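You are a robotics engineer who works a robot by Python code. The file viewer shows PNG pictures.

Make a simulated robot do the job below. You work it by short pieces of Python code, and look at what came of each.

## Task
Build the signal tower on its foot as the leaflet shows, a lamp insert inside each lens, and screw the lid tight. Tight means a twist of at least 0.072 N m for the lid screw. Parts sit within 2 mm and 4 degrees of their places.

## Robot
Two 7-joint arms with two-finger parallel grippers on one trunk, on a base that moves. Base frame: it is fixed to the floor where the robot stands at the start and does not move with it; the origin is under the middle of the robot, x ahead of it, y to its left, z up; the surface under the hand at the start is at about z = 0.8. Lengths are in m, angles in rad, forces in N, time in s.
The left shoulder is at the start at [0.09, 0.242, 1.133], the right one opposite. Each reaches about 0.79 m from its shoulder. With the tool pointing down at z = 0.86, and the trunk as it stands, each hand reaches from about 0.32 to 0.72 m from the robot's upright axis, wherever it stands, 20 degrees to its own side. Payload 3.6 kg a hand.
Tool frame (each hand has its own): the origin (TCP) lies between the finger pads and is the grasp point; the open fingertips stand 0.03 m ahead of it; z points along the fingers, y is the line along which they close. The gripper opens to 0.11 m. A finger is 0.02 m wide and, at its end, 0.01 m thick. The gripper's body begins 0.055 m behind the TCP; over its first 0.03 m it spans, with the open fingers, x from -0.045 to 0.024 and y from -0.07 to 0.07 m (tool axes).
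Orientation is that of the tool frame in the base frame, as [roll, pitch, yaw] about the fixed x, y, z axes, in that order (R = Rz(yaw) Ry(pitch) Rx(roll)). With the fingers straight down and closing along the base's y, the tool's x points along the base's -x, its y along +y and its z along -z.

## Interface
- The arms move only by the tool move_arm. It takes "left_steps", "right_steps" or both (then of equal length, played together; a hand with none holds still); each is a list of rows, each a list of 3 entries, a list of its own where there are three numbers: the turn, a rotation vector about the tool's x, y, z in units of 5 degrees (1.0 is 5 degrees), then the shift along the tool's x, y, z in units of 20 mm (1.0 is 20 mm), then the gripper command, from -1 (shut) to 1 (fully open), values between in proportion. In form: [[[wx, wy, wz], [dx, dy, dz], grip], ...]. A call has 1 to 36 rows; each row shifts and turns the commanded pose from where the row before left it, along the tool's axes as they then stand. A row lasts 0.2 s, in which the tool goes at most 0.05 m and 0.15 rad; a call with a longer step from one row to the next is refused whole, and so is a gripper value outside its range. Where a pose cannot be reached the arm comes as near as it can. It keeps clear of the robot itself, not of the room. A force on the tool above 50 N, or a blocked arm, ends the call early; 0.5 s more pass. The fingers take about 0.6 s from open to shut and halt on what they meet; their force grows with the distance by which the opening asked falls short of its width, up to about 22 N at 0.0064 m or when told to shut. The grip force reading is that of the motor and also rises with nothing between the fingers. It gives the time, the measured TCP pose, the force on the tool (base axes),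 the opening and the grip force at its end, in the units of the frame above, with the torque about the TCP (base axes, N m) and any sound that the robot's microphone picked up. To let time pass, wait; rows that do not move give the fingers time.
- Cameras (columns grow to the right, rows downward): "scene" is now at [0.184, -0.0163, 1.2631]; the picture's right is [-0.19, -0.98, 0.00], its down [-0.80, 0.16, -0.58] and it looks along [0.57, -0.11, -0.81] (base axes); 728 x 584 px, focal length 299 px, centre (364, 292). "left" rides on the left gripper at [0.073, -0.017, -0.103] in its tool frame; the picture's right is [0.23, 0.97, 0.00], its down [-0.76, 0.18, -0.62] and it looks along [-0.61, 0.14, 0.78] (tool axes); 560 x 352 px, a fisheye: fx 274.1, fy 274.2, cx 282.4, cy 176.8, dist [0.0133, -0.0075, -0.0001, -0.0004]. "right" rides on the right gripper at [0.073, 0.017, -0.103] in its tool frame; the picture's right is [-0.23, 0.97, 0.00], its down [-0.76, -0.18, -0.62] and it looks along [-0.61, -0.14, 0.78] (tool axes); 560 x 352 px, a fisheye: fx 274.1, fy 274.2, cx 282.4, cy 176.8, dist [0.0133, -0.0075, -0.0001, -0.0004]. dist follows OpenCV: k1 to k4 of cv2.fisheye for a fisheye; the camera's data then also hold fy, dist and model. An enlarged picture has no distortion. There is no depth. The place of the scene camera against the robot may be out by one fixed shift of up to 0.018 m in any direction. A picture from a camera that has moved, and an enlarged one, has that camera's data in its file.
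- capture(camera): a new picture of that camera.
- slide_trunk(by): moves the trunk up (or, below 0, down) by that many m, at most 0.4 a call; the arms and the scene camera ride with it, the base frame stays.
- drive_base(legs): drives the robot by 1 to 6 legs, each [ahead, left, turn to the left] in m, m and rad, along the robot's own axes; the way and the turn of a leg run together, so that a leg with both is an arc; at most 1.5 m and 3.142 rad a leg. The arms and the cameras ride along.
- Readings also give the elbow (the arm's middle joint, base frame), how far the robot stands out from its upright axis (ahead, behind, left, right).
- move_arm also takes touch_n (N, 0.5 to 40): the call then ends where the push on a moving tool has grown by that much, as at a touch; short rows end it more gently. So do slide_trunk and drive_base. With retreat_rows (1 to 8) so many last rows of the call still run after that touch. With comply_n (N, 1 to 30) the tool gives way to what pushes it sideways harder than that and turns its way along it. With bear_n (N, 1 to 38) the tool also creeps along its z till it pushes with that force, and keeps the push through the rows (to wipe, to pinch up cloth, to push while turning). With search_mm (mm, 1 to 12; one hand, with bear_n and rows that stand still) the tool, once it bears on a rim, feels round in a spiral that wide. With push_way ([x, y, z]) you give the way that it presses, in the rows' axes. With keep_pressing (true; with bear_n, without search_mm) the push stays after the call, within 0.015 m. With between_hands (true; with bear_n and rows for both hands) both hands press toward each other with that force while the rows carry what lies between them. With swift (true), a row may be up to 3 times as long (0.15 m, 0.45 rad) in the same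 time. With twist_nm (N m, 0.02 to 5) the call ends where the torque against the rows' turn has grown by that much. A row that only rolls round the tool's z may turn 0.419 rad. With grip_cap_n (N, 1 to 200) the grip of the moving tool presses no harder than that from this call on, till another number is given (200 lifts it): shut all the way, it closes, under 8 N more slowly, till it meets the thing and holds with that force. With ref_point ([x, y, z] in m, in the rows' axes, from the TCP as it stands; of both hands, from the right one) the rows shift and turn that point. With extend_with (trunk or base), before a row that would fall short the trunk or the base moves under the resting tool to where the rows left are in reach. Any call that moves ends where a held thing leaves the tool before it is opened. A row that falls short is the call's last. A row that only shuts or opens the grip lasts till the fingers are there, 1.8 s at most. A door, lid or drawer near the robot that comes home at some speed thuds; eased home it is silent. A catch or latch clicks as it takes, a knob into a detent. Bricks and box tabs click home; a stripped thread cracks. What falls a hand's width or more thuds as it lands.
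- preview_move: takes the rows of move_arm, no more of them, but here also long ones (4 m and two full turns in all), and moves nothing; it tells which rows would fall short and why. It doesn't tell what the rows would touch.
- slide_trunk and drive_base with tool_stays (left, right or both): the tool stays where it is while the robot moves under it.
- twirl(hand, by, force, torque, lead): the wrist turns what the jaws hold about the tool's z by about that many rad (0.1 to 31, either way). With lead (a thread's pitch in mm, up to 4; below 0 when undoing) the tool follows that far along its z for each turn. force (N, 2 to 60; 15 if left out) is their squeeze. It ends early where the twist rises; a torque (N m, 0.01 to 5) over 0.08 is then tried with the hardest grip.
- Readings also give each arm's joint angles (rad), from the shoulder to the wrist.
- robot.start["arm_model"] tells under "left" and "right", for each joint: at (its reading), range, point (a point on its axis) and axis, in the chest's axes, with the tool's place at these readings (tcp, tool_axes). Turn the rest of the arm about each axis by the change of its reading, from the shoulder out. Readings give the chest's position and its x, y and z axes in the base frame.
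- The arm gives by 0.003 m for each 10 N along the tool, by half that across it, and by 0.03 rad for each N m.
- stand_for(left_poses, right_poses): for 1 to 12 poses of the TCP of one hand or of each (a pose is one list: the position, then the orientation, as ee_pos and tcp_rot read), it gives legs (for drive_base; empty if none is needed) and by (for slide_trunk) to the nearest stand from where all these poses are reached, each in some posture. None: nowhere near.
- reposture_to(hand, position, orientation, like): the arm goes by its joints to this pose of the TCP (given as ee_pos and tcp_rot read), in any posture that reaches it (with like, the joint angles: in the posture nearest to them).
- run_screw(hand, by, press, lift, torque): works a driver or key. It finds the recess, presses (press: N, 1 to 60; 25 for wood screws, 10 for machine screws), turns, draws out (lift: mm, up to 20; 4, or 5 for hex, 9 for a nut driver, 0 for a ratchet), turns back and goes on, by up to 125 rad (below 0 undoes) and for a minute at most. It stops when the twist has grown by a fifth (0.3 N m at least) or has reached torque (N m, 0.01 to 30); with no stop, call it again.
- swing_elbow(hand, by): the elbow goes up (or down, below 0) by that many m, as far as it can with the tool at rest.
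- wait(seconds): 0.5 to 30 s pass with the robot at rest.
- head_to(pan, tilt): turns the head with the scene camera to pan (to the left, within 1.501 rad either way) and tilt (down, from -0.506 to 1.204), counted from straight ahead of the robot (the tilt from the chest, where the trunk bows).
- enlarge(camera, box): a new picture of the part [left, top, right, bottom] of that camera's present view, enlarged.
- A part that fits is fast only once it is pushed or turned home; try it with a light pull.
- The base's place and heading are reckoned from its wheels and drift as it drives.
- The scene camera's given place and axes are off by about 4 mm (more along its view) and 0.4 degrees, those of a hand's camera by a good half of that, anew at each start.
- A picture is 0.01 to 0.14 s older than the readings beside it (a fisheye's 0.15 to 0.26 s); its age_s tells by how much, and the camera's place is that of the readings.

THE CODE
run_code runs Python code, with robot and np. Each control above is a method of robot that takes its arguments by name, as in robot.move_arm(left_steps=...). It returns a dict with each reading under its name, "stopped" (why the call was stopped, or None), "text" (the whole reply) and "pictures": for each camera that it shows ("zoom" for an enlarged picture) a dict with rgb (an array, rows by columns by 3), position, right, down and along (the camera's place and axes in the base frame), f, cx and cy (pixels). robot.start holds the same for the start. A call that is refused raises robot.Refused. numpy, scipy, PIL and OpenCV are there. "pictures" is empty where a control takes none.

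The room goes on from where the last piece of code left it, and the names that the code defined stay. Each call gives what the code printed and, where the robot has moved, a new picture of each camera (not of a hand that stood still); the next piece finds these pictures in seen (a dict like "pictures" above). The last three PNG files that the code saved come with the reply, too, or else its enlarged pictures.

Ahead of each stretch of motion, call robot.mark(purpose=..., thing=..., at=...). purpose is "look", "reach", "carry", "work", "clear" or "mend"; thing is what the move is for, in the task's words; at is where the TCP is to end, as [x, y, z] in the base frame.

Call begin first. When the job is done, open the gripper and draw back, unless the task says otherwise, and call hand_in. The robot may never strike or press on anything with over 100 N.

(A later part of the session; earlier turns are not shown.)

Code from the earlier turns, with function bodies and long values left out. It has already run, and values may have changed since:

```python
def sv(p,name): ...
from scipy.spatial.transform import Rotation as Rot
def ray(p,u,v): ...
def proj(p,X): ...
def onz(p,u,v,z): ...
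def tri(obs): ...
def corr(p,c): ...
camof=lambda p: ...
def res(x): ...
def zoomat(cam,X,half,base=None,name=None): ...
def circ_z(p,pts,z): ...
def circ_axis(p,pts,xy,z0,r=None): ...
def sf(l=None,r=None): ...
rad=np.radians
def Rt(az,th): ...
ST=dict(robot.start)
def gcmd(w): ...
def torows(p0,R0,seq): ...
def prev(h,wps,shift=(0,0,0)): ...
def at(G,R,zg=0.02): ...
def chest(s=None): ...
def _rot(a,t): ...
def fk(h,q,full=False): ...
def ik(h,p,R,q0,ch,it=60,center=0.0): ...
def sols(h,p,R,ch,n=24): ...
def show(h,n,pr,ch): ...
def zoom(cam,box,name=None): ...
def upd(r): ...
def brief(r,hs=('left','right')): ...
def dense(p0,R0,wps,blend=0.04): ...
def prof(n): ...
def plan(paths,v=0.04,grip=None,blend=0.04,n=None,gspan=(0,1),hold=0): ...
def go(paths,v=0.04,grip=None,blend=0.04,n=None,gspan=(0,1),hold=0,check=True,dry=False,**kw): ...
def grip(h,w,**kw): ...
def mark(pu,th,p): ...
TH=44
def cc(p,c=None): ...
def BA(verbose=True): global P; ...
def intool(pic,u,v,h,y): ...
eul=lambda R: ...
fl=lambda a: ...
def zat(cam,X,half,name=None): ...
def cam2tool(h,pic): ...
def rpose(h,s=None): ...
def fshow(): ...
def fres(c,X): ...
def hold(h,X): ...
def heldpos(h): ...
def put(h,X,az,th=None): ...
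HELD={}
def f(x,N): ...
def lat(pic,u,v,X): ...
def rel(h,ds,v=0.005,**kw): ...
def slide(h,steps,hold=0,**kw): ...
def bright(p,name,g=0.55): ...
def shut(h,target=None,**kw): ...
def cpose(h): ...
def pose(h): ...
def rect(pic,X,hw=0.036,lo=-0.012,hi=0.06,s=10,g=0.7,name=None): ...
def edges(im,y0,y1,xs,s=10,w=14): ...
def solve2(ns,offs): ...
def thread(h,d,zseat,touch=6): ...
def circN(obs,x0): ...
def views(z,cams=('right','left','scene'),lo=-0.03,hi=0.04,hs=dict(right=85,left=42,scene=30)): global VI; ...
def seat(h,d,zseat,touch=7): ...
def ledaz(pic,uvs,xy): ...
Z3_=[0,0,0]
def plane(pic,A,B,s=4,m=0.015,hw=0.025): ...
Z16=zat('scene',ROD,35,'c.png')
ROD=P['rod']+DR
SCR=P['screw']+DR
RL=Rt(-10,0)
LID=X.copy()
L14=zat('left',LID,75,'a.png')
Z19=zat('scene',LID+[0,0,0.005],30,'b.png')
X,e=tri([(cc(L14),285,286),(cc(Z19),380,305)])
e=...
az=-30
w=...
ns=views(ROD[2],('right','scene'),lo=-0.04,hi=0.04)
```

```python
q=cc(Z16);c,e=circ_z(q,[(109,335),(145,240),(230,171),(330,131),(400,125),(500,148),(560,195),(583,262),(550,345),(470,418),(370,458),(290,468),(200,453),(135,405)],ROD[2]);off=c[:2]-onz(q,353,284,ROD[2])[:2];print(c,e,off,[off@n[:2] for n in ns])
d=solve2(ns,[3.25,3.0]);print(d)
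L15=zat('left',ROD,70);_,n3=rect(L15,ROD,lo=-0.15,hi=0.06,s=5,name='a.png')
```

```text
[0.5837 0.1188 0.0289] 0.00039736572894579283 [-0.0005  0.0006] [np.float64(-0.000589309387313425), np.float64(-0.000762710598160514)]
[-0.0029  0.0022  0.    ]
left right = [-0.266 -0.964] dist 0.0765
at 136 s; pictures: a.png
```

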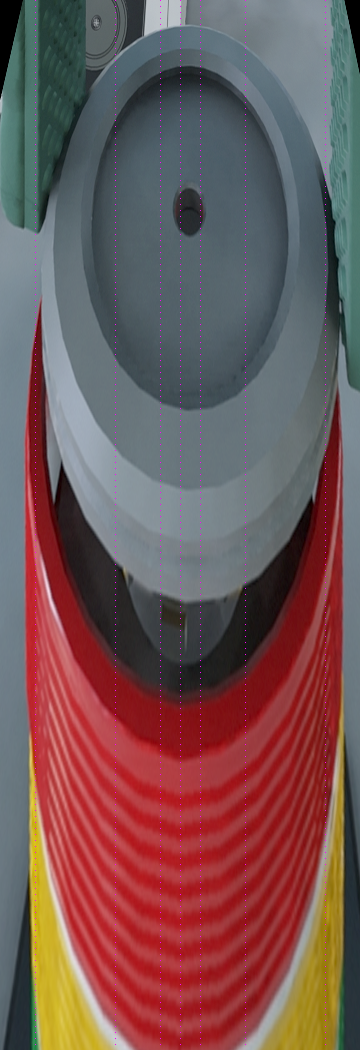

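```python
d=np.array([-0.0024,0.0016,0])
r=slide('left',[d*0.6+[0,0,-0.001],d*0.4+[0,0,-0.0015]]+[[0,0,-0.0011]]*10,touch_n=6)
print(heldpos('left')-ROD)
ns=views(ROD[2],('right','scene'),lo=-0.04,hi=0.04)
L16=zat('left',ROD+[0,0,0.004],16);bright(L16,'c.png')
```

```text
t 139.3 stopped: stopped in row 12 (left hand): the force on the tool changed by as much as was asked; the commanded pose now lies on the row's line, as far along as the tool got
  left p [0.5844, 0.118, 1.0447] rot [3.136, 0.003, 2.621] F [0.2, -0.6, 2.0] T [0.01, 0.0, 0.0] w 0.0569 22.1 q [2.176, 0.414, -1.689, 1.915, 2.498, -1.808, 1.511]
  * left joints allow a turn about the tool's z of [5.236, -2.094]
  * stopped in row 12 (left hand) the force on the tool changed by as much as was asked; the commanded pose now lies on the row's line, as far along as the tool got
  chest [0.2323, 0.0599, 1.136]
[-0.0016  0.0005 -0.0005]
right right = [ 0.987 -0.162] dist 0.4129
scene right = [ 0.303 -0.953] dist 0.2425
at 139 s; pictures: scene, left, a.png, b.png, c.png
```

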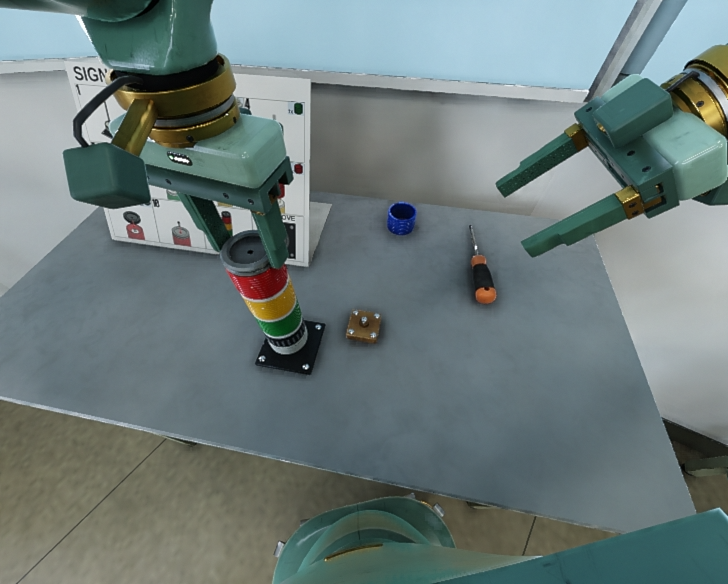

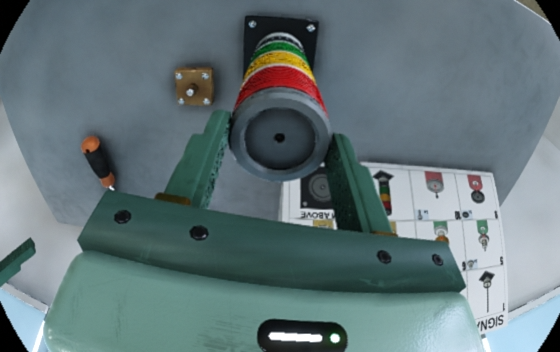

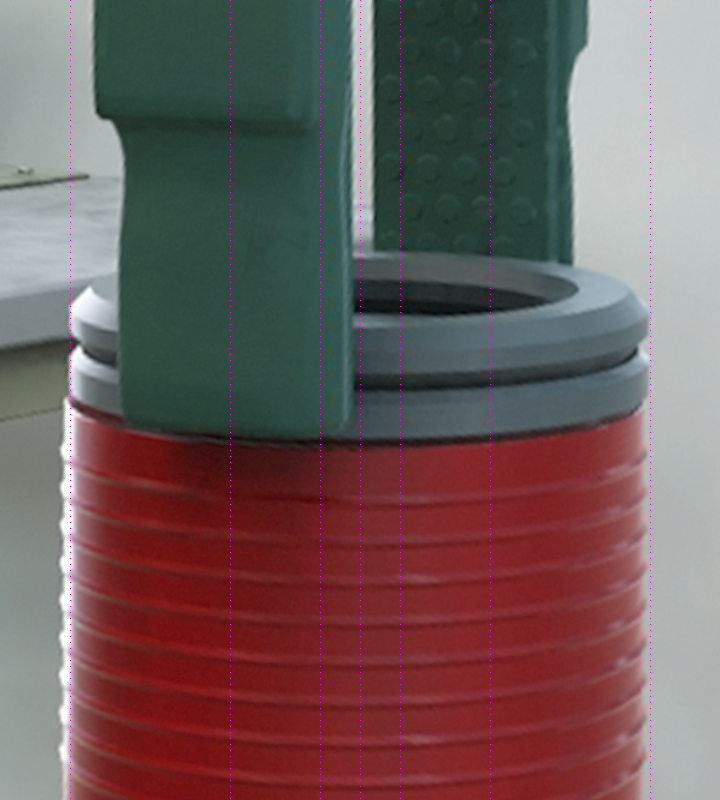

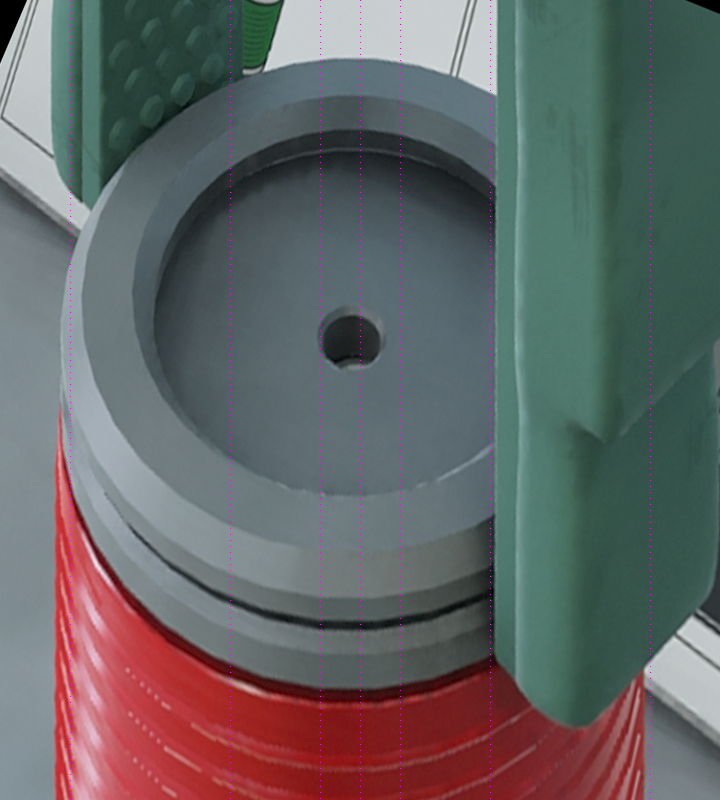

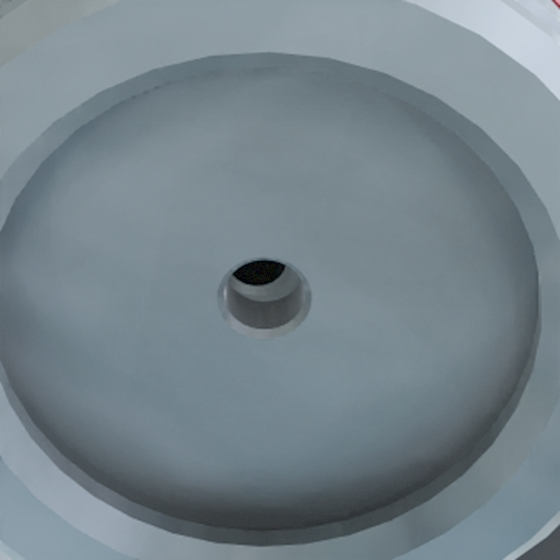

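```python
Xh,e=tri([(cc(L16),265,298),(cc(VI['scene'][0]),*proj(cc(VI['scene'][0]),ROD+ns[1]*(-0.0008)+[0,0,0.0062])[0])]);print('lid hole',Xh,e)
p,R=pose('left');wL=at([0.572,0.285,1.02],Rt(-84,TH))
pathL={'left':[(p+[0,0.004,0.04],R),(p+[-0.005,0.09,0.04],Rt(-55,20)),wL]}
go(pathL,v=0.03,dry=True)
for az in(60,90):
    RS=Rt(az,0)
    pathR={'right':[(np.array([0.585,-0.06,0.97]),Rt((az+80)/2,12)),(np.r_[SCR[:2],0.89],RS)]}
    go(pathR,v=0.03,dry=True)
    q=np.array(ST['right_joint angles'])
    for pr in pathR['right']+[(np.r_[SCR[:2],0.855],RS),(np.r_[SCR[:2],1.09],RS),(np.r_[ROD[:2],1.07],RS)]:
        q,e,el=ik('right',*pr,q,chest(),center=0.5);T,RR_,pts,axs=fk('right',q,True);print('   ',q.round(2),round(e,4),el.round(2),(chest()[1]@axs[5]).round(2))
```

```text
lid hole [0.5822 0.118  1.0214] [0.52, 0.52]
PREVIEW 16 every row is in reach
PREVIEW 12 every row is in reach
    [ 1.64  0.75 -1.34  2.17  2.12 -1.86  0.78] 0.0 [ 0.5  -0.37  1.11] [ 0.82  0.45 -0.36]
    [ 1.66  0.44 -1.62  1.94  2.02 -1.84  1.04] 0.0 [ 0.54 -0.29  1.1 ] [ 0.75  0.43 -0.5 ]
    [ 1.57  0.43 -1.63  1.91  1.92 -1.81  1.01] 0.0 [ 0.54 -0.29  1.07] [ 0.76  0.41 -0.5 ]
    [ 2.2   0.42 -1.59  1.83  2.64 -1.98  1.02] 0.0001 [ 0.52 -0.28  1.25] [ 0.76  0.41 -0.5 ]
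    [ 2.09  0.05 -1.52  1.57  2.55 -2.    1.16] 0.0001 [ 0.55 -0.17  1.23] [ 0.7   0.51 -0.5 ]
PREVIEW 12 every row is in reach
    [ 1.63  0.74 -1.33  2.13  2.18 -1.87  0.49] 0.0 [ 0.5  -0.37  1.1 ] [ 0.8   0.44 -0.4 ]
    [ 1.65  0.44 -1.6   1.94  2.03 -1.86  0.53] 0.0 [ 0.54 -0.29  1.09] [ 0.75  0.43 -0.5 ]
    [ 1.57  0.43 -1.63  1.91  1.92 -1.82  0.49] 0.0 [ 0.54 -0.29  1.07] [ 0.76  0.41 -0.5 ]
    [ 2.2   0.42 -1.59  1.83  2.64 -1.98  0.5 ] 0.0001 [ 0.52 -0.28  1.25] [ 0.76  0.42 -0.5 ]
    [ 2.09  0.05 -1.52  1.57  2.55 -2.    0.63] 0.0001 [ 0.55 -0.17  1.23] [ 0.7   0.51 -0.5 ]
at 139 s; pictures: scene
```

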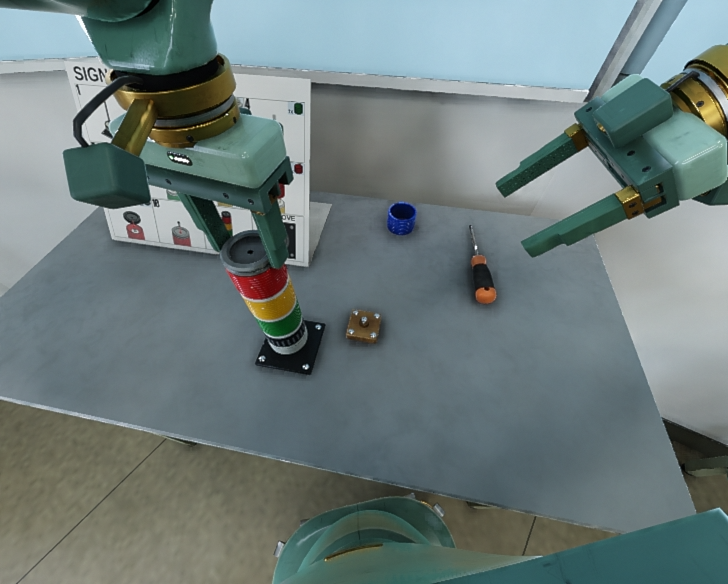

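```python
mark('clear','lid',wL[0])
grip('left',0.076)
r=go(pathL,v=0.035)
RS=Rt(85,0)
mark('reach','lid screw',np.r_[SCR[:2],0.854])
r=go({'right':[(np.array([0.585,-0.06,0.97]),Rt(83,12)),(np.r_[SCR[:2],0.885],RS)]},v=0.03,grip={'right':0.026},hold=2)
print(pose('right')[0],cpose('right')[0])
R23=zat('right',SCR+[0,0,0.01],45,'a.png');Z20=zat('scene',SCR+[0,0,0.01],30,'b.png');zat('scene',[0.585,0.05,1.0],110,'c.png')
```

```text
t 139.8 stopped: None
  left p [0.584, 0.118, 1.0442] rot [3.136, 0.003, 2.621] F [0.3, 0.2, 0.2] T [-0.01, -0.03, -0.05] w 0.076 0.1 q [2.175, 0.414, -1.689, 1.916, 2.496, -1.806, 1.513]
  * left_mean force [0.12, -0.01, 0.58]
  * right_mean force [-0.06, -0.05, -0.19]
  * left joints allow a turn about the tool's z of [5.236, -2.094]
  chest [0.2325, 0.0599, 1.136]
t 143.1 stopped: None
  left p [0.5711, 0.3, 1.0324] rot [-3.14, 0.771, 1.679] F [-0.5, -0.4, -0.7] T [0.01, 0.0, -0.01] w 0.076 0.2 q [1.51, 1.401, -1.154, 2.164, 2.529, -1.356, -0.396]
  * left joints allow a turn about the tool's z of [2.618, -3.491]
  chest [0.2324, 0.06, 1.136]
t 146.0 stopped: None
  right p [0.5907, -0.0007, 0.8841] rot [3.138, 0.003, -1.658] F [0.2, -0.3, -1.1] T [0.0, 0.0, -0.04] w 0.0268 0.1 q [1.396, 0.421, -1.342, 1.934, 2.04, -2.178, 0.728]
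  * left_mean force [0.04, -0.09, 0.09]
  * right_mean force [-0.05, -0.12, -0.3]
  * right joints allow a turn about the tool's z of [2.443, -4.014]
  chest [0.2322, 0.0602, 1.1368]
[ 0.5916 -0.0015  0.8846] [ 0.5926 -0.0023  0.8851]
at 146 s; pictures: scene, right, left, a.png, b.png, c.png
```

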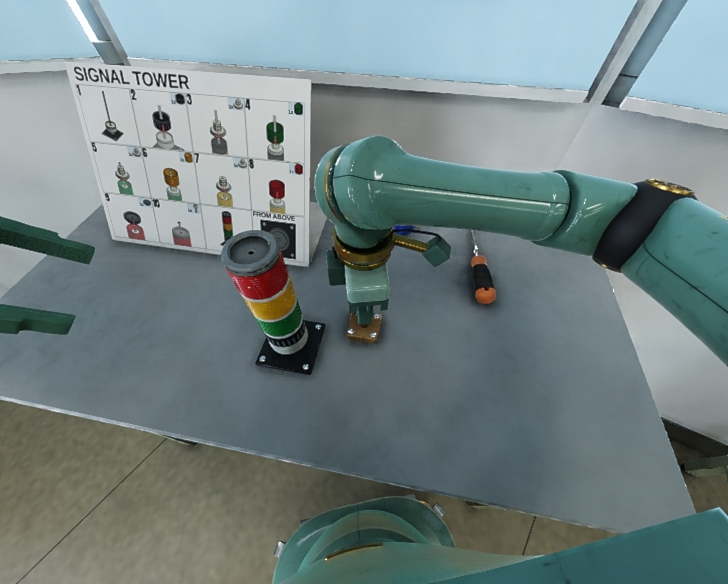

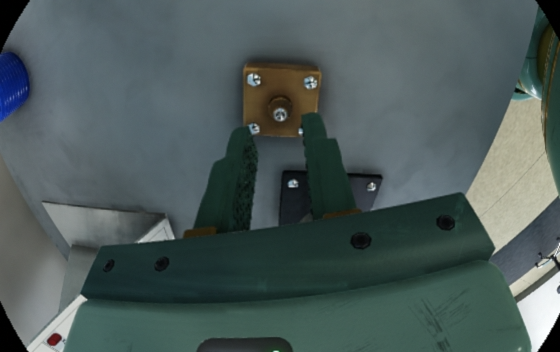

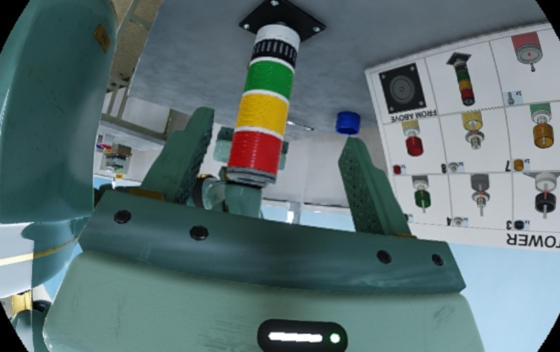

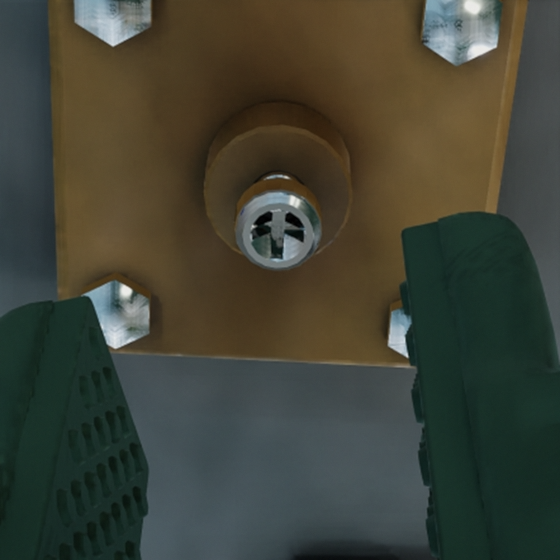

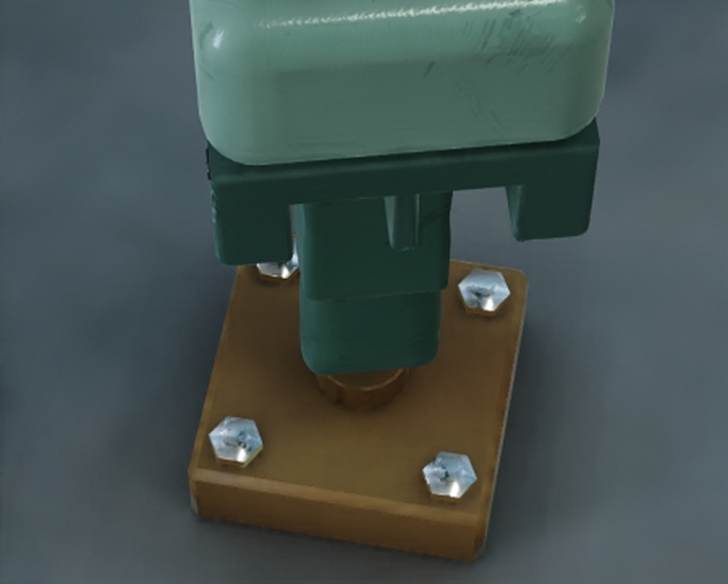

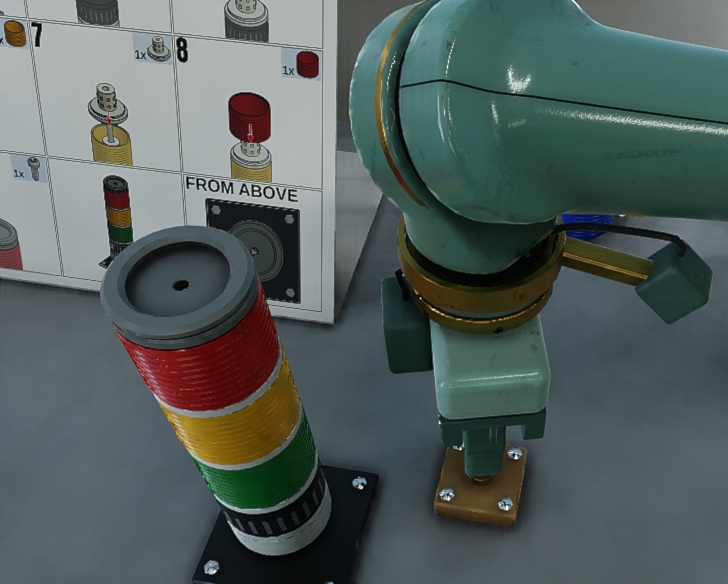

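```python
q=cc(R23);pc,Rc=cpose('right')
for z in(0.815,0.817,0.819):
    b=[onz(q,*uv,z) for uv in[(113,12),(461,30),(116,314)]];print(z,np.linalg.norm(b[0]-b[1]),np.linalg.norm(b[0]-b[2]),np.linalg.norm(b[1]-b[2])/2**.5,(b[1]+b[2])/2)
for z in(0.829,0.831,0.833):X=onz(q,278,237,z);print(z,X,Rc.T@(X-pc))
q=cc(Z20);b=[onz(q,*uv,0.8175) for uv in[(236,438),(484,290),(449,473)]];m=(b[0]+b[1])/2;print('scene centre',m,np.linalg.norm(b[0]-b[2]))
for uv,z in[((371,365),0.857),((375,294),0.877)]:
    X=onz(q,*uv,z);print('finger',X,Rc.T@(m-X))
```

```text
0.815 0.03653896985728348 0.035515790601464495 0.03612182992738492 [ 0.5917 -0.0014  0.815 ]
0.817 0.03610905088290557 0.03509791039495498 0.03569681903803329 [ 0.5914 -0.0023  0.817 ]
0.819 0.03567913190852747 0.03468003018844553 0.03527180814868159 [ 0.5911 -0.0031  0.819 ]
0.829 [ 0.5918 -0.0014  0.829 ] [-0.0008  0.0008  0.0561]
0.831 [ 0.5915 -0.0024  0.831 ] [0.0002 0.001  0.0541]
0.833 [ 0.5911 -0.0033  0.833 ] [0.0011 0.0012 0.0521]
scene centre [ 0.5913 -0.0019  0.8175] 0.035885810112146616
finger [0.5687 0.0012 0.857 ] [ 0.0011 -0.0229  0.0394]
finger [0.5693 0.0005 0.877 ] [ 0.0005 -0.0223  0.0594]
at 146 s; pictures: none, as the robot has not moved
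```

```python
p,R=pose('right')
r=go({'right':[(p+R@[0.0002,0.0009,0.0325],R)]},v=0.008,hold=2,touch_n=5)
print(pose('right')[0]-p)
R24=zat('right',SCR,40,'a.png')
q=cc(R24);pc,Rc=cpose('right');print(proj(q,pc+Rc@[0,0,0.0225]))
```

```text
t 148.2 stopped: None
  right p [0.5898, -0.0016, 0.8523] rot [3.138, 0.003, -1.658] F [-0.1, 0.6, 0.2] T [-0.02, 0.0, 0.01] w 0.0268 0.0 q [1.3, 0.415, -1.332, 1.916, 1.932, -2.161, 0.684]
  * left_mean force [0.32, 0.09, -0.33]
  * right_mean force [-0.3, -0.27, 0.19]
  * right joints allow a turn about the tool's z of [2.443, -4.014]
  chest [0.2321, 0.061, 1.1362]
[-0.0009 -0.0006 -0.0323]
[[271.056  268.2013]]
at 148 s; pictures: scene, right, a.png
```

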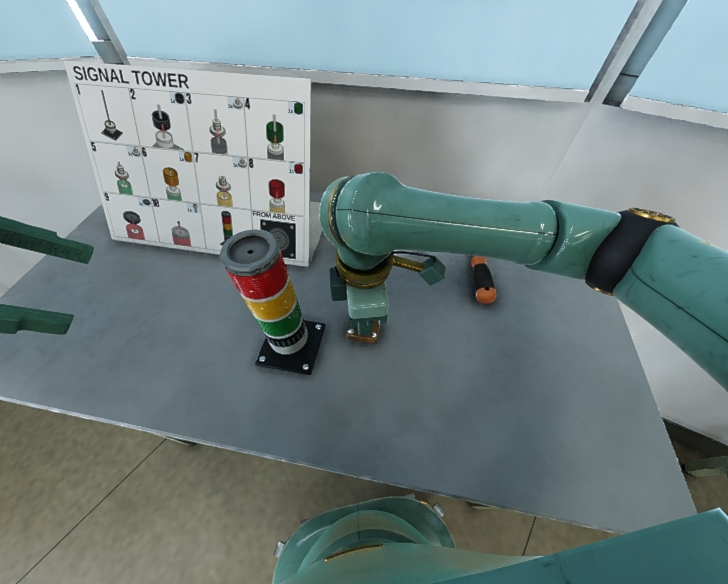

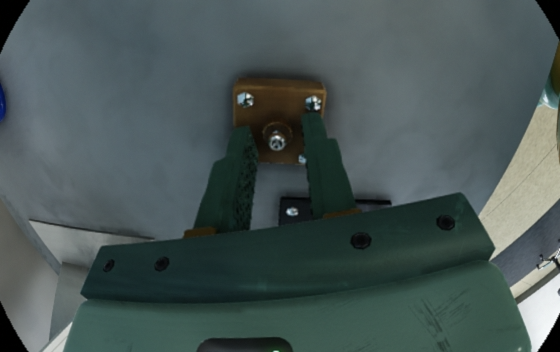

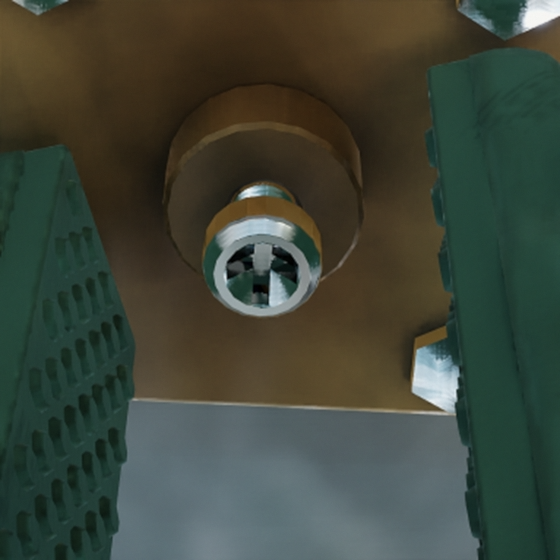

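```python
p,R=pose('right')
r=shut('right',p+R@[-0.0002,-0.0005,0])
R25=zat('right',SCR,40,'a.png')
if 0.005<r['right_grip_width']<0.011:
    mark('carry','lid screw',[ROD[0],ROD[1],1.055])
    r=slide('right',[[0,0,0.003]]*2+[[0,0,0.005]]*4,touch_n=8)
    R26=zat('right',pose('right')[0]+[0,0,-0.025],40,'b.png')
```

```text
t 149.1 stopped: None
  right p [0.5903, -0.0016, 0.8527] rot [3.14, 0.003, -1.661] F [0.5, -0.2, 0.1] T [0.01, -0.06, -0.08] w 0.0157 22.2 q [1.302, 0.415, -1.332, 1.915, 1.934, -2.161, 0.686]
  * left_mean force [0.1, 0.08, 0.14]
  * right_mean force [0.12, -0.28, -0.16]
  * right joints allow a turn about the tool's z of [2.443, -4.014]
  chest [0.2321, 0.061, 1.1362]
at 149 s; pictures: scene, right, a.png
```

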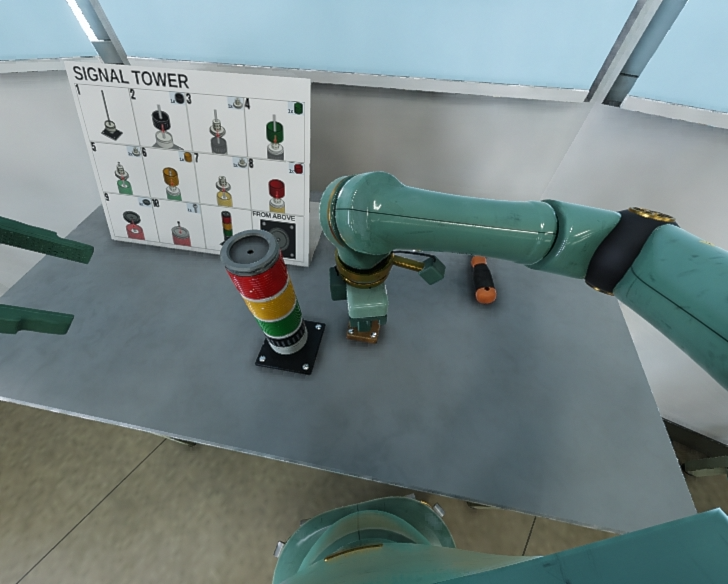

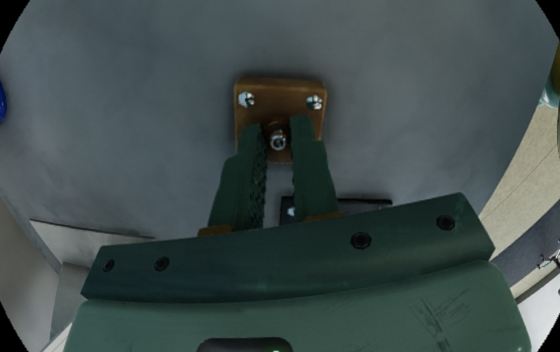

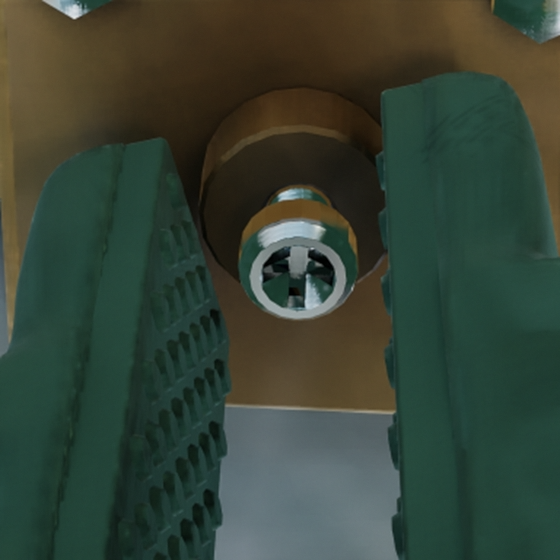

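```python
p,R=pose('right');mark('mend','lid screw',p+[0,0,0.0025])
g=gcmd(0.021)
r=upd(robot.move_arm(right_steps=[[Z3_,Z3_,g],[Z3_,fl(R.T@[0,0,0.0026]/0.02),g],[Z3_,Z3_,g],[Z3_,Z3_,g],[Z3_,Z3_,-1.0]]));brief(r,['right'])
R25=zat('right',SCR,40,'a.png');PG=pose('right')
if 0.005<r['right_grip_width']<0.011:
    mark('carry','lid screw',[ROD[0],ROD[1],1.055])
    r=slide('right',[[0,0,0.003]]*2+[[0,0,0.005]]*4,touch_n=8)
    R26=zat('right',pose('right')[0]+[0,0,-0.025],40,'b.png')
```

```text
t 150.8 stopped: None
  right p [0.5907, -0.0021, 0.8548] rot [3.138, 0.003, -1.661] F [-0.2, 0.4, 0.6] T [-0.01, 0.0, -0.05] w 0.0082 21.8 q [1.311, 0.417, -1.333, 1.916, 1.943, -2.162, 0.691]
  * left_mean force [0.06, -0.17, -0.18]
  * right_mean force [-0.17, 0.14, 0.23]
  * right joints allow a turn about the tool's z of [2.443, -4.014]
  chest [0.232, 0.061, 1.1363]
t 152.5 stopped: None
  right p [0.5906, -0.0024, 0.8799] rot [3.138, 0.003, -1.661] F [-0.3, -0.1, -0.3] T [0.01, 0.0, -0.01] w 0.0082 22.0 q [1.388, 0.422, -1.344, 1.941, 2.032, -2.175, 0.733]
  * right joints allow a turn about the tool's z of [2.443, -4.014]
  chest [0.2321, 0.0611, 1.1362]
at 152 s; pictures: scene, right, a.png, b.png
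```

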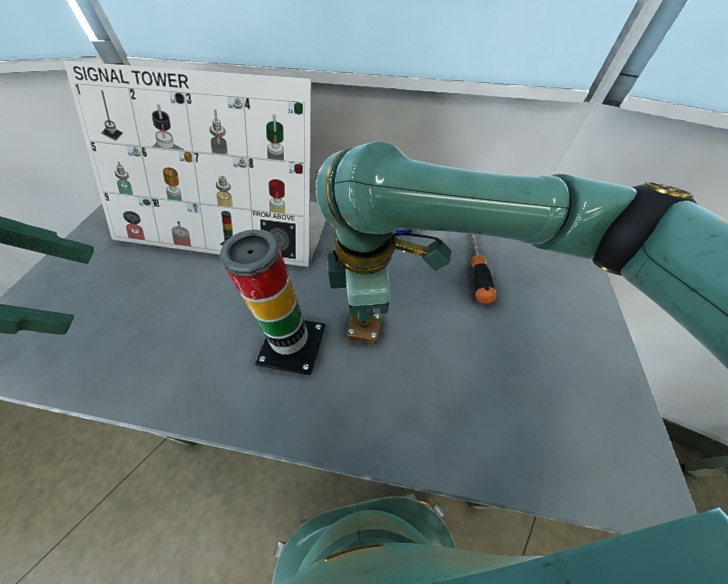

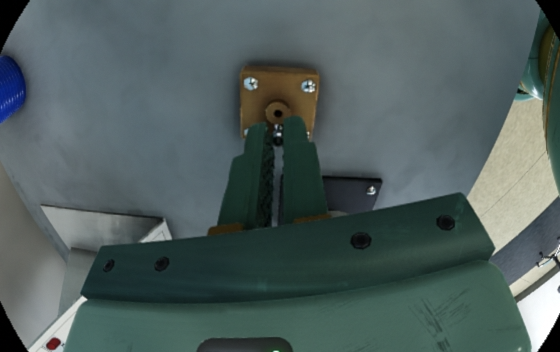

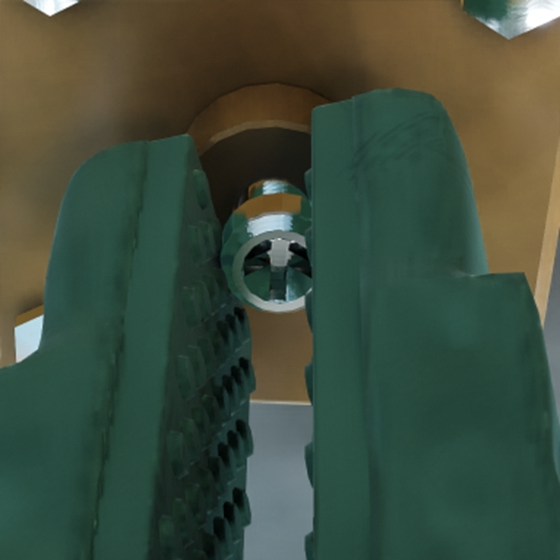

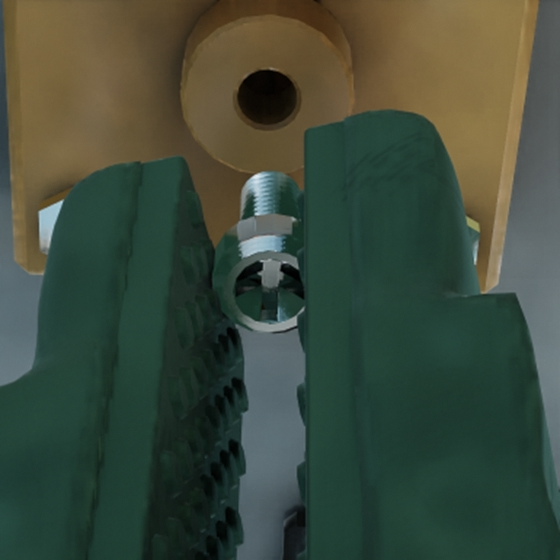

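```python
HOLE=np.array([0.5838,0.1186,1.0191]);p,R=pose('right')
dR=lambda az:Rot.from_euler('z',rad(az-85)).as_matrix()@PG[1]
w=[(p+[0,0,0.11],dR(130)),(np.array([HOLE[0]+0.003,HOLE[1]-0.06,1.085]),dR(180)),(np.array([HOLE[0],HOLE[1]-0.008,1.086]),dR(198)),(np.r_[HOLE[:2],1.071],dR(198))]
r=go({'right':w},v=0.03,blend=0.04,hold=2)
print(pose('right')[0],cpose('right')[0])
def sviews(cams=('left','scene'),lo=-0.012,hi=0.028,hw=0.018,s=20):
    ns=[];global VI;VI={}
    for c,nm in zip(cams,'abc'):
        D=np.linalg.norm(HOLE-robot.capture(camera=c)['pictures'][c]['position'])
        q=zat(c,HOLE+[0,0,(lo+hi)/2],max(24,min(95,(hi-lo)*190/D)));im,n=rect(q,HOLE,lo=lo,hi=hi,hw=hw,s=s,name=nm+'.png');ns.append(n);VI[c]=(q,im)
    return ns
ns=sviews(hw=0.032,s=14)
R27=zat('right',HOLE+[0,0,0.012],40,'c.png')
```

```text
t 157.5 stopped: None
  right p [0.582, 0.1199, 1.0708] rot [3.141, -0.002, 0.315] F [-0.6, 0.3, 0.3] T [-0.01, 0.01, 0.02] w 0.0082 22.1 q [1.888, 0.014, -1.295, 1.581, 2.562, -2.339, -0.991]
  * left_mean force [-0.64, -0.01, -0.12]
  * right_mean force [-0.13, 0.29, -0.31]
  * right joints allow a turn about the tool's z of [4.712, -2.443]
  chest [0.2315, 0.0599, 1.1367]
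[0.5824 0.1202 1.0708] [0.5828 0.1205 1.0707]
left right = [-0.99 -0.14] dist 0.3080
scene right = [ 0.303 -0.953] dist 0.2425
at 158 s; pictures: scene, right, a.png, b.png, c.png
```

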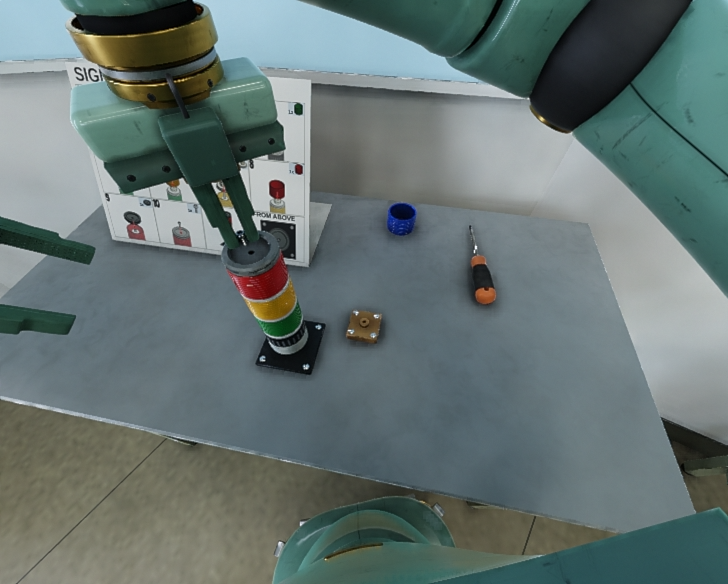

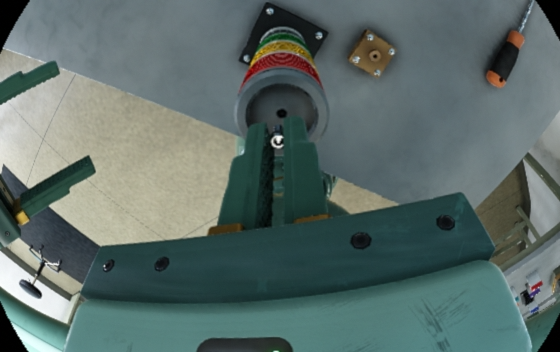

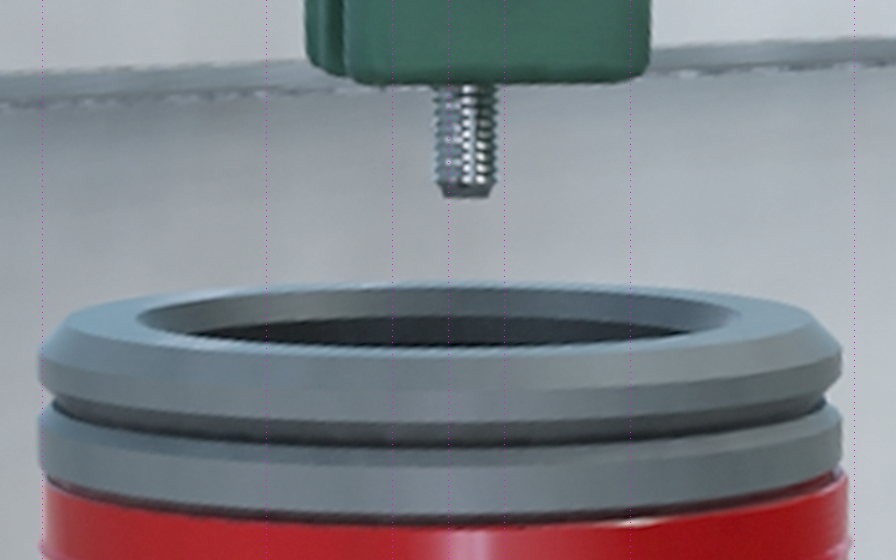

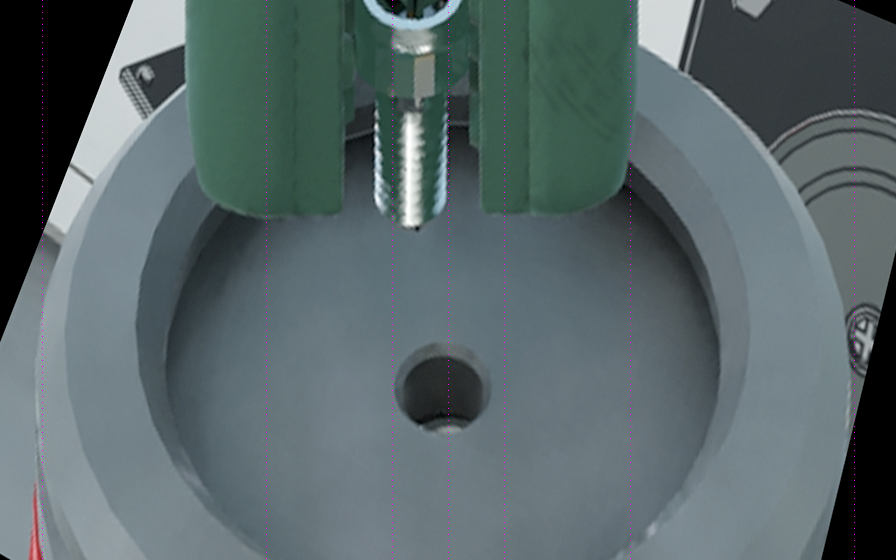

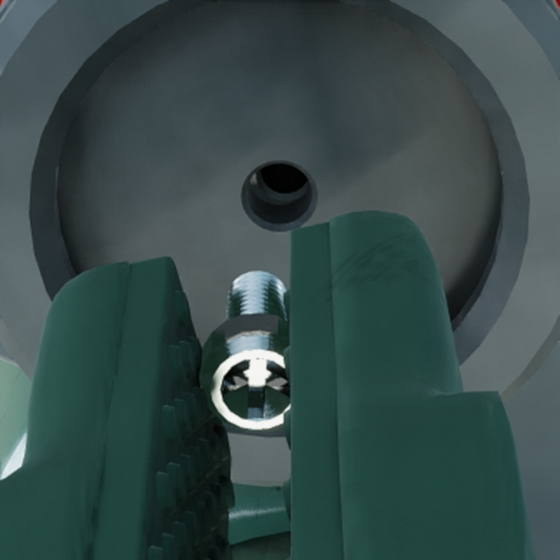

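```python
pc,Rc=cpose('right');o,dd=ray(cc(R27),255,389);o=Rc.T@(o-pc);dd=Rc.T@dd
for z in(0.0215,0.0225,0.0235):print(o+dd*(z-o[2])/dd[2])
d=solve2(ns,[1.8,-2.45]);print(d);p0=pose('right')[0]
r=slide('right',[d*0.5+[0,0,-0.002]]*2+[[0,0,-0.003]]*2+[[0,0,-0.0015]]*5+[[0,0,-0.0008]]*6,touch_n=3)
print(pose('right')[0]-p0)
ns=sviews(hw=0.032,s=14)
R28=zat('right',HOLE+[0,0,0.006],40,'c.png')
```

```text
[0.0018 0.0002 0.0215]
[0.0012 0.0001 0.0225]
[ 0.0006 -0.0001  0.0235]
[ 0.0021 -0.0019  0.    ]
t 160.8 stopped: None
  right p [0.5835, 0.118, 1.0479] rot [3.139, -0.002, 0.313] F [0.1, 0.0, -0.9] T [0.01, 0.01, -0.01] w 0.0082 22.0 q [1.834, 0.026, -1.304, 1.609, 2.501, -2.323, -1.0]
  * right joints allow a turn about the tool's z of [4.887, -2.443]
  chest [0.2316, 0.0599, 1.1367]
[ 0.0019 -0.0026 -0.022 ]
left right = [-0.99 -0.14] dist 0.3080
scene right = [ 0.303 -0.953] dist 0.2424
at 161 s; pictures: scene, right, a.png, b.png, c.png
```

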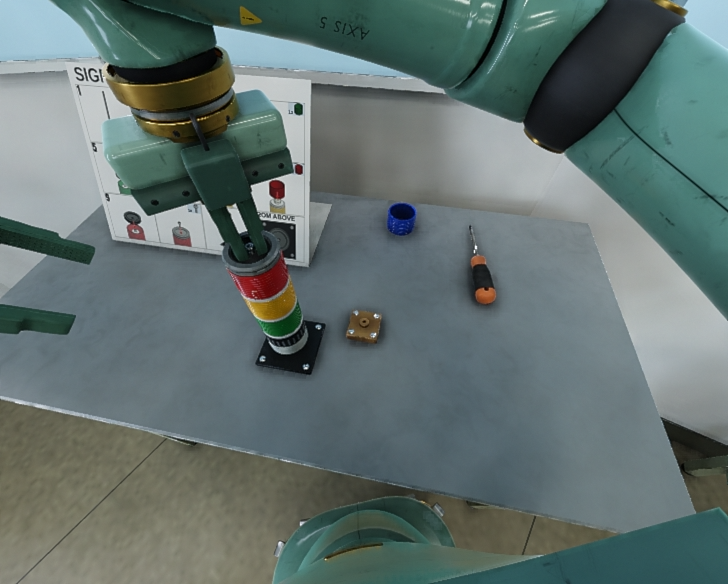

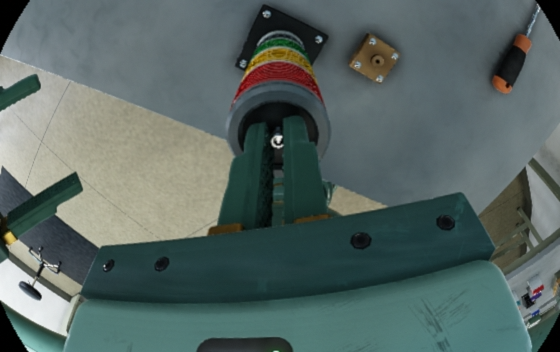

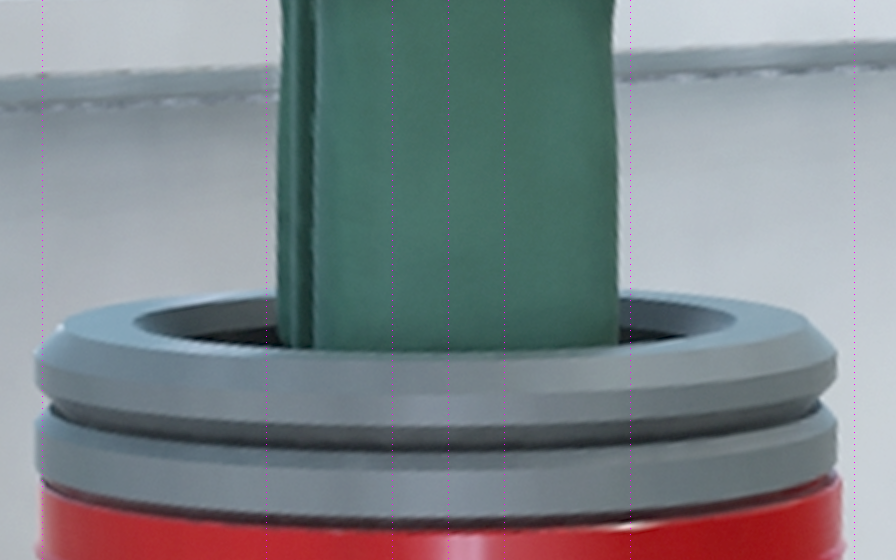

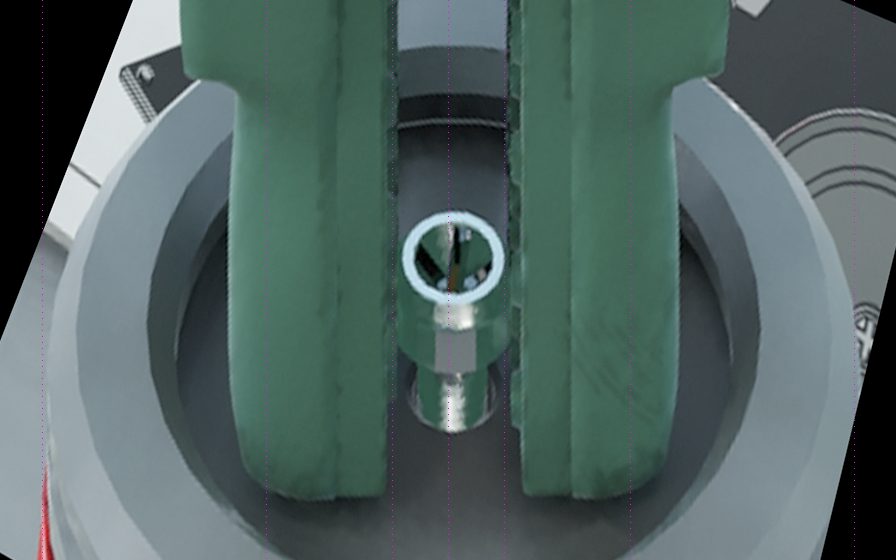

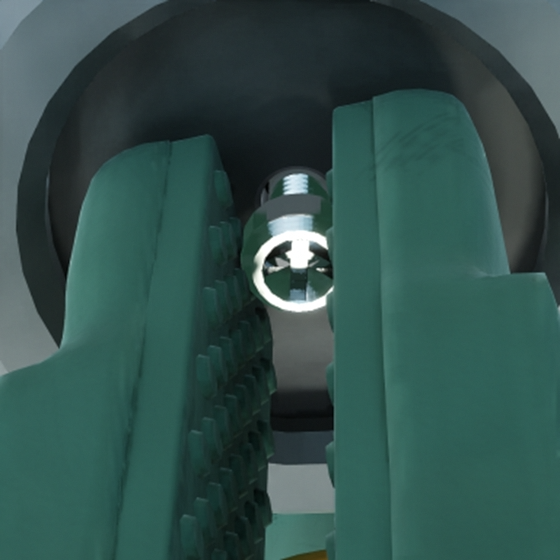

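```python
mark('work','lid screw',pose('right')[0]+[0,0,-0.002]);p0=pose('right')[0]
r=slide('right',[[0,0,-0.0004]]*4,hold=2,touch_n=2.5)
print(pose('right')[0]-p0)
ns=sviews(hw=0.032,s=14)
R28=zat('right',HOLE+[0,0,0.006],40,'c.png')
```

```text
t 162.1 stopped: stopped in row 4 (right hand): the force on the tool changed by as much as was asked; the commanded pose now lies on the row's line, as far along as the tool got
  right p [0.5834, 0.1185, 1.0486] rot [3.141, 0.0, 0.315] F [-2.3, -0.8, -1.1] T [-0.03, 0.04, -0.03] w 0.0082 21.7 q [1.833, 0.024, -1.306, 1.606, 2.501, -2.321, -1.002]
  * right joints allow a turn about the tool's z of [4.887, -2.443]
  * stopped in row 4 (right hand) the force on the tool changed by as much as was asked; the commanded pose now lies on the row's line, as far along as the tool got
  chest [0.2314, 0.0598, 1.1367]
[-0.0012  0.0011 -0.0002]
left right = [-0.99 -0.14] dist 0.3080
scene right = [ 0.303 -0.953] dist 0.2427
at 162 s; pictures: scene, a.png, b.png, c.png
```

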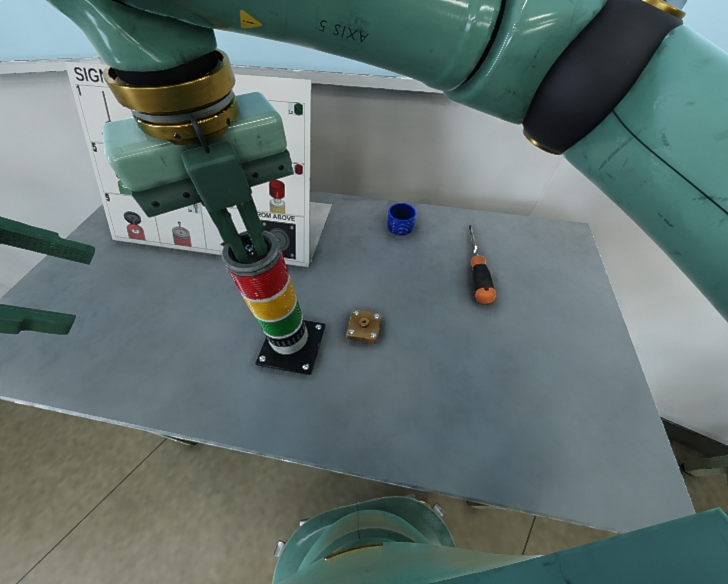

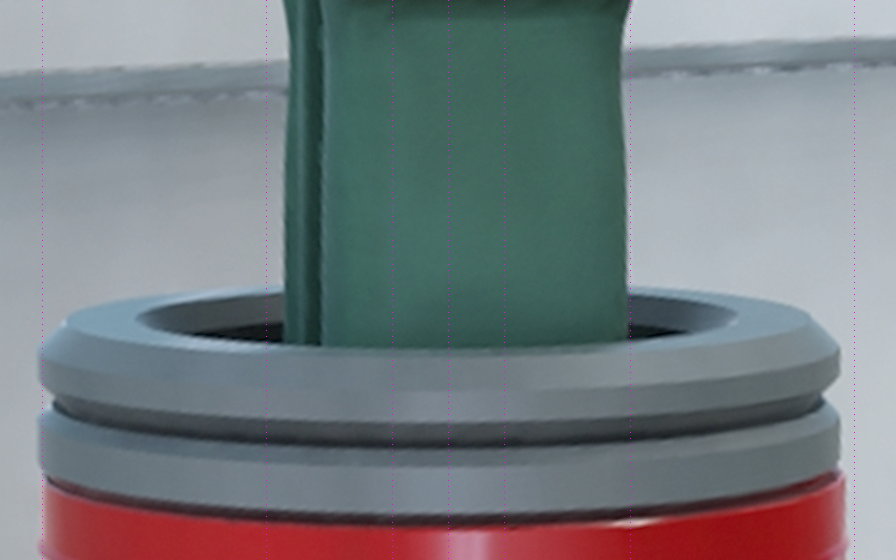

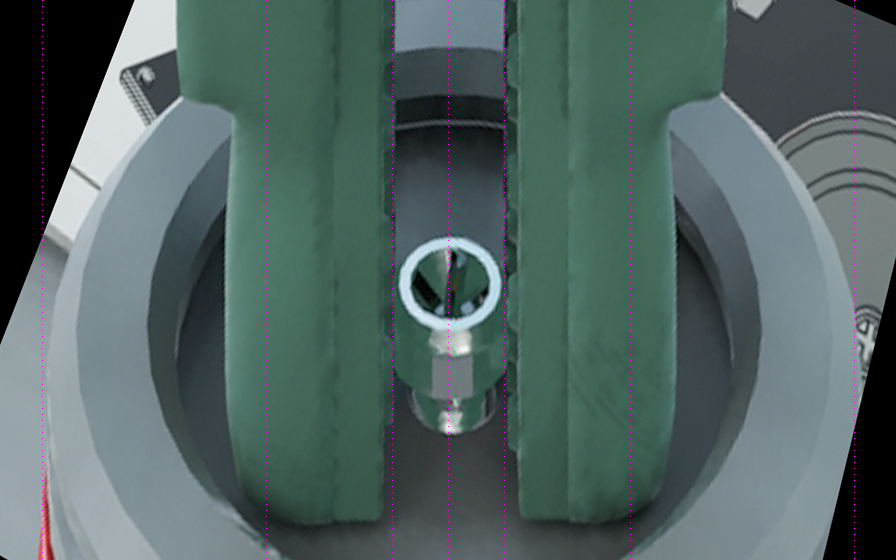

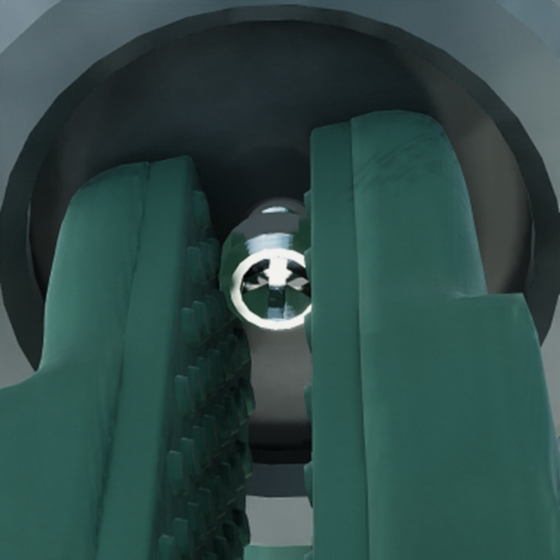

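```python
def turnrows(ang,step,dz,g,d0=None):
    n=int(np.ceil(abs(ang)/step));rows=[[[0,0,float(ang/n/rad(5))],[0,0,float(dz/n/0.02)],g] for i in range(n)]
    if d0 is not None:rows[0][1]=fl(np.array(rows[0][1])+np.array(d0)/0.02)
    return rows
p,R=pose('right')
rows=turnrows(4.6,0.3,0.0004,-1.0,R.T@[-0.0003,-0.0001,0])+[[Z3_,Z3_,-1.0]]*2
r=upd(robot.move_arm(right_steps=rows,ref_point=[0.001,0,0.025],twist_nm=0.12));brief(r,['right'])
print(pose('right')[0]-p)
ns=sviews(hw=0.032,s=14)
R28=zat('right',HOLE+[0,0,0.006],40,'c.png')
```

```text
t 165.8 stopped: None
  right p [0.5841, 0.1182, 1.0463] rot [3.138, 0.0, 1.993] F [-2.6, 1.6, -1.3] T [0.09, 0.19, 0.08] w 0.0082 22.1 q [2.534, -0.063, -2.08, 1.606, 2.789, -1.349, 2.796]
  * left_mean force [-0.13, -0.12, -0.17]
  * right_mean force [-3.24, 2.49, -2.01]
  * right joints allow a turn about the tool's z of [0.175, -6.283]
  chest [0.2314, 0.0601, 1.1363]
[ 0.0012 -0.0006 -0.0008]
left right = [-0.99  -0.141] dist 0.3084
scene right = [ 0.302 -0.953] dist 0.2425
at 166 s; pictures: scene, right, a.png, b.png, c.png
```

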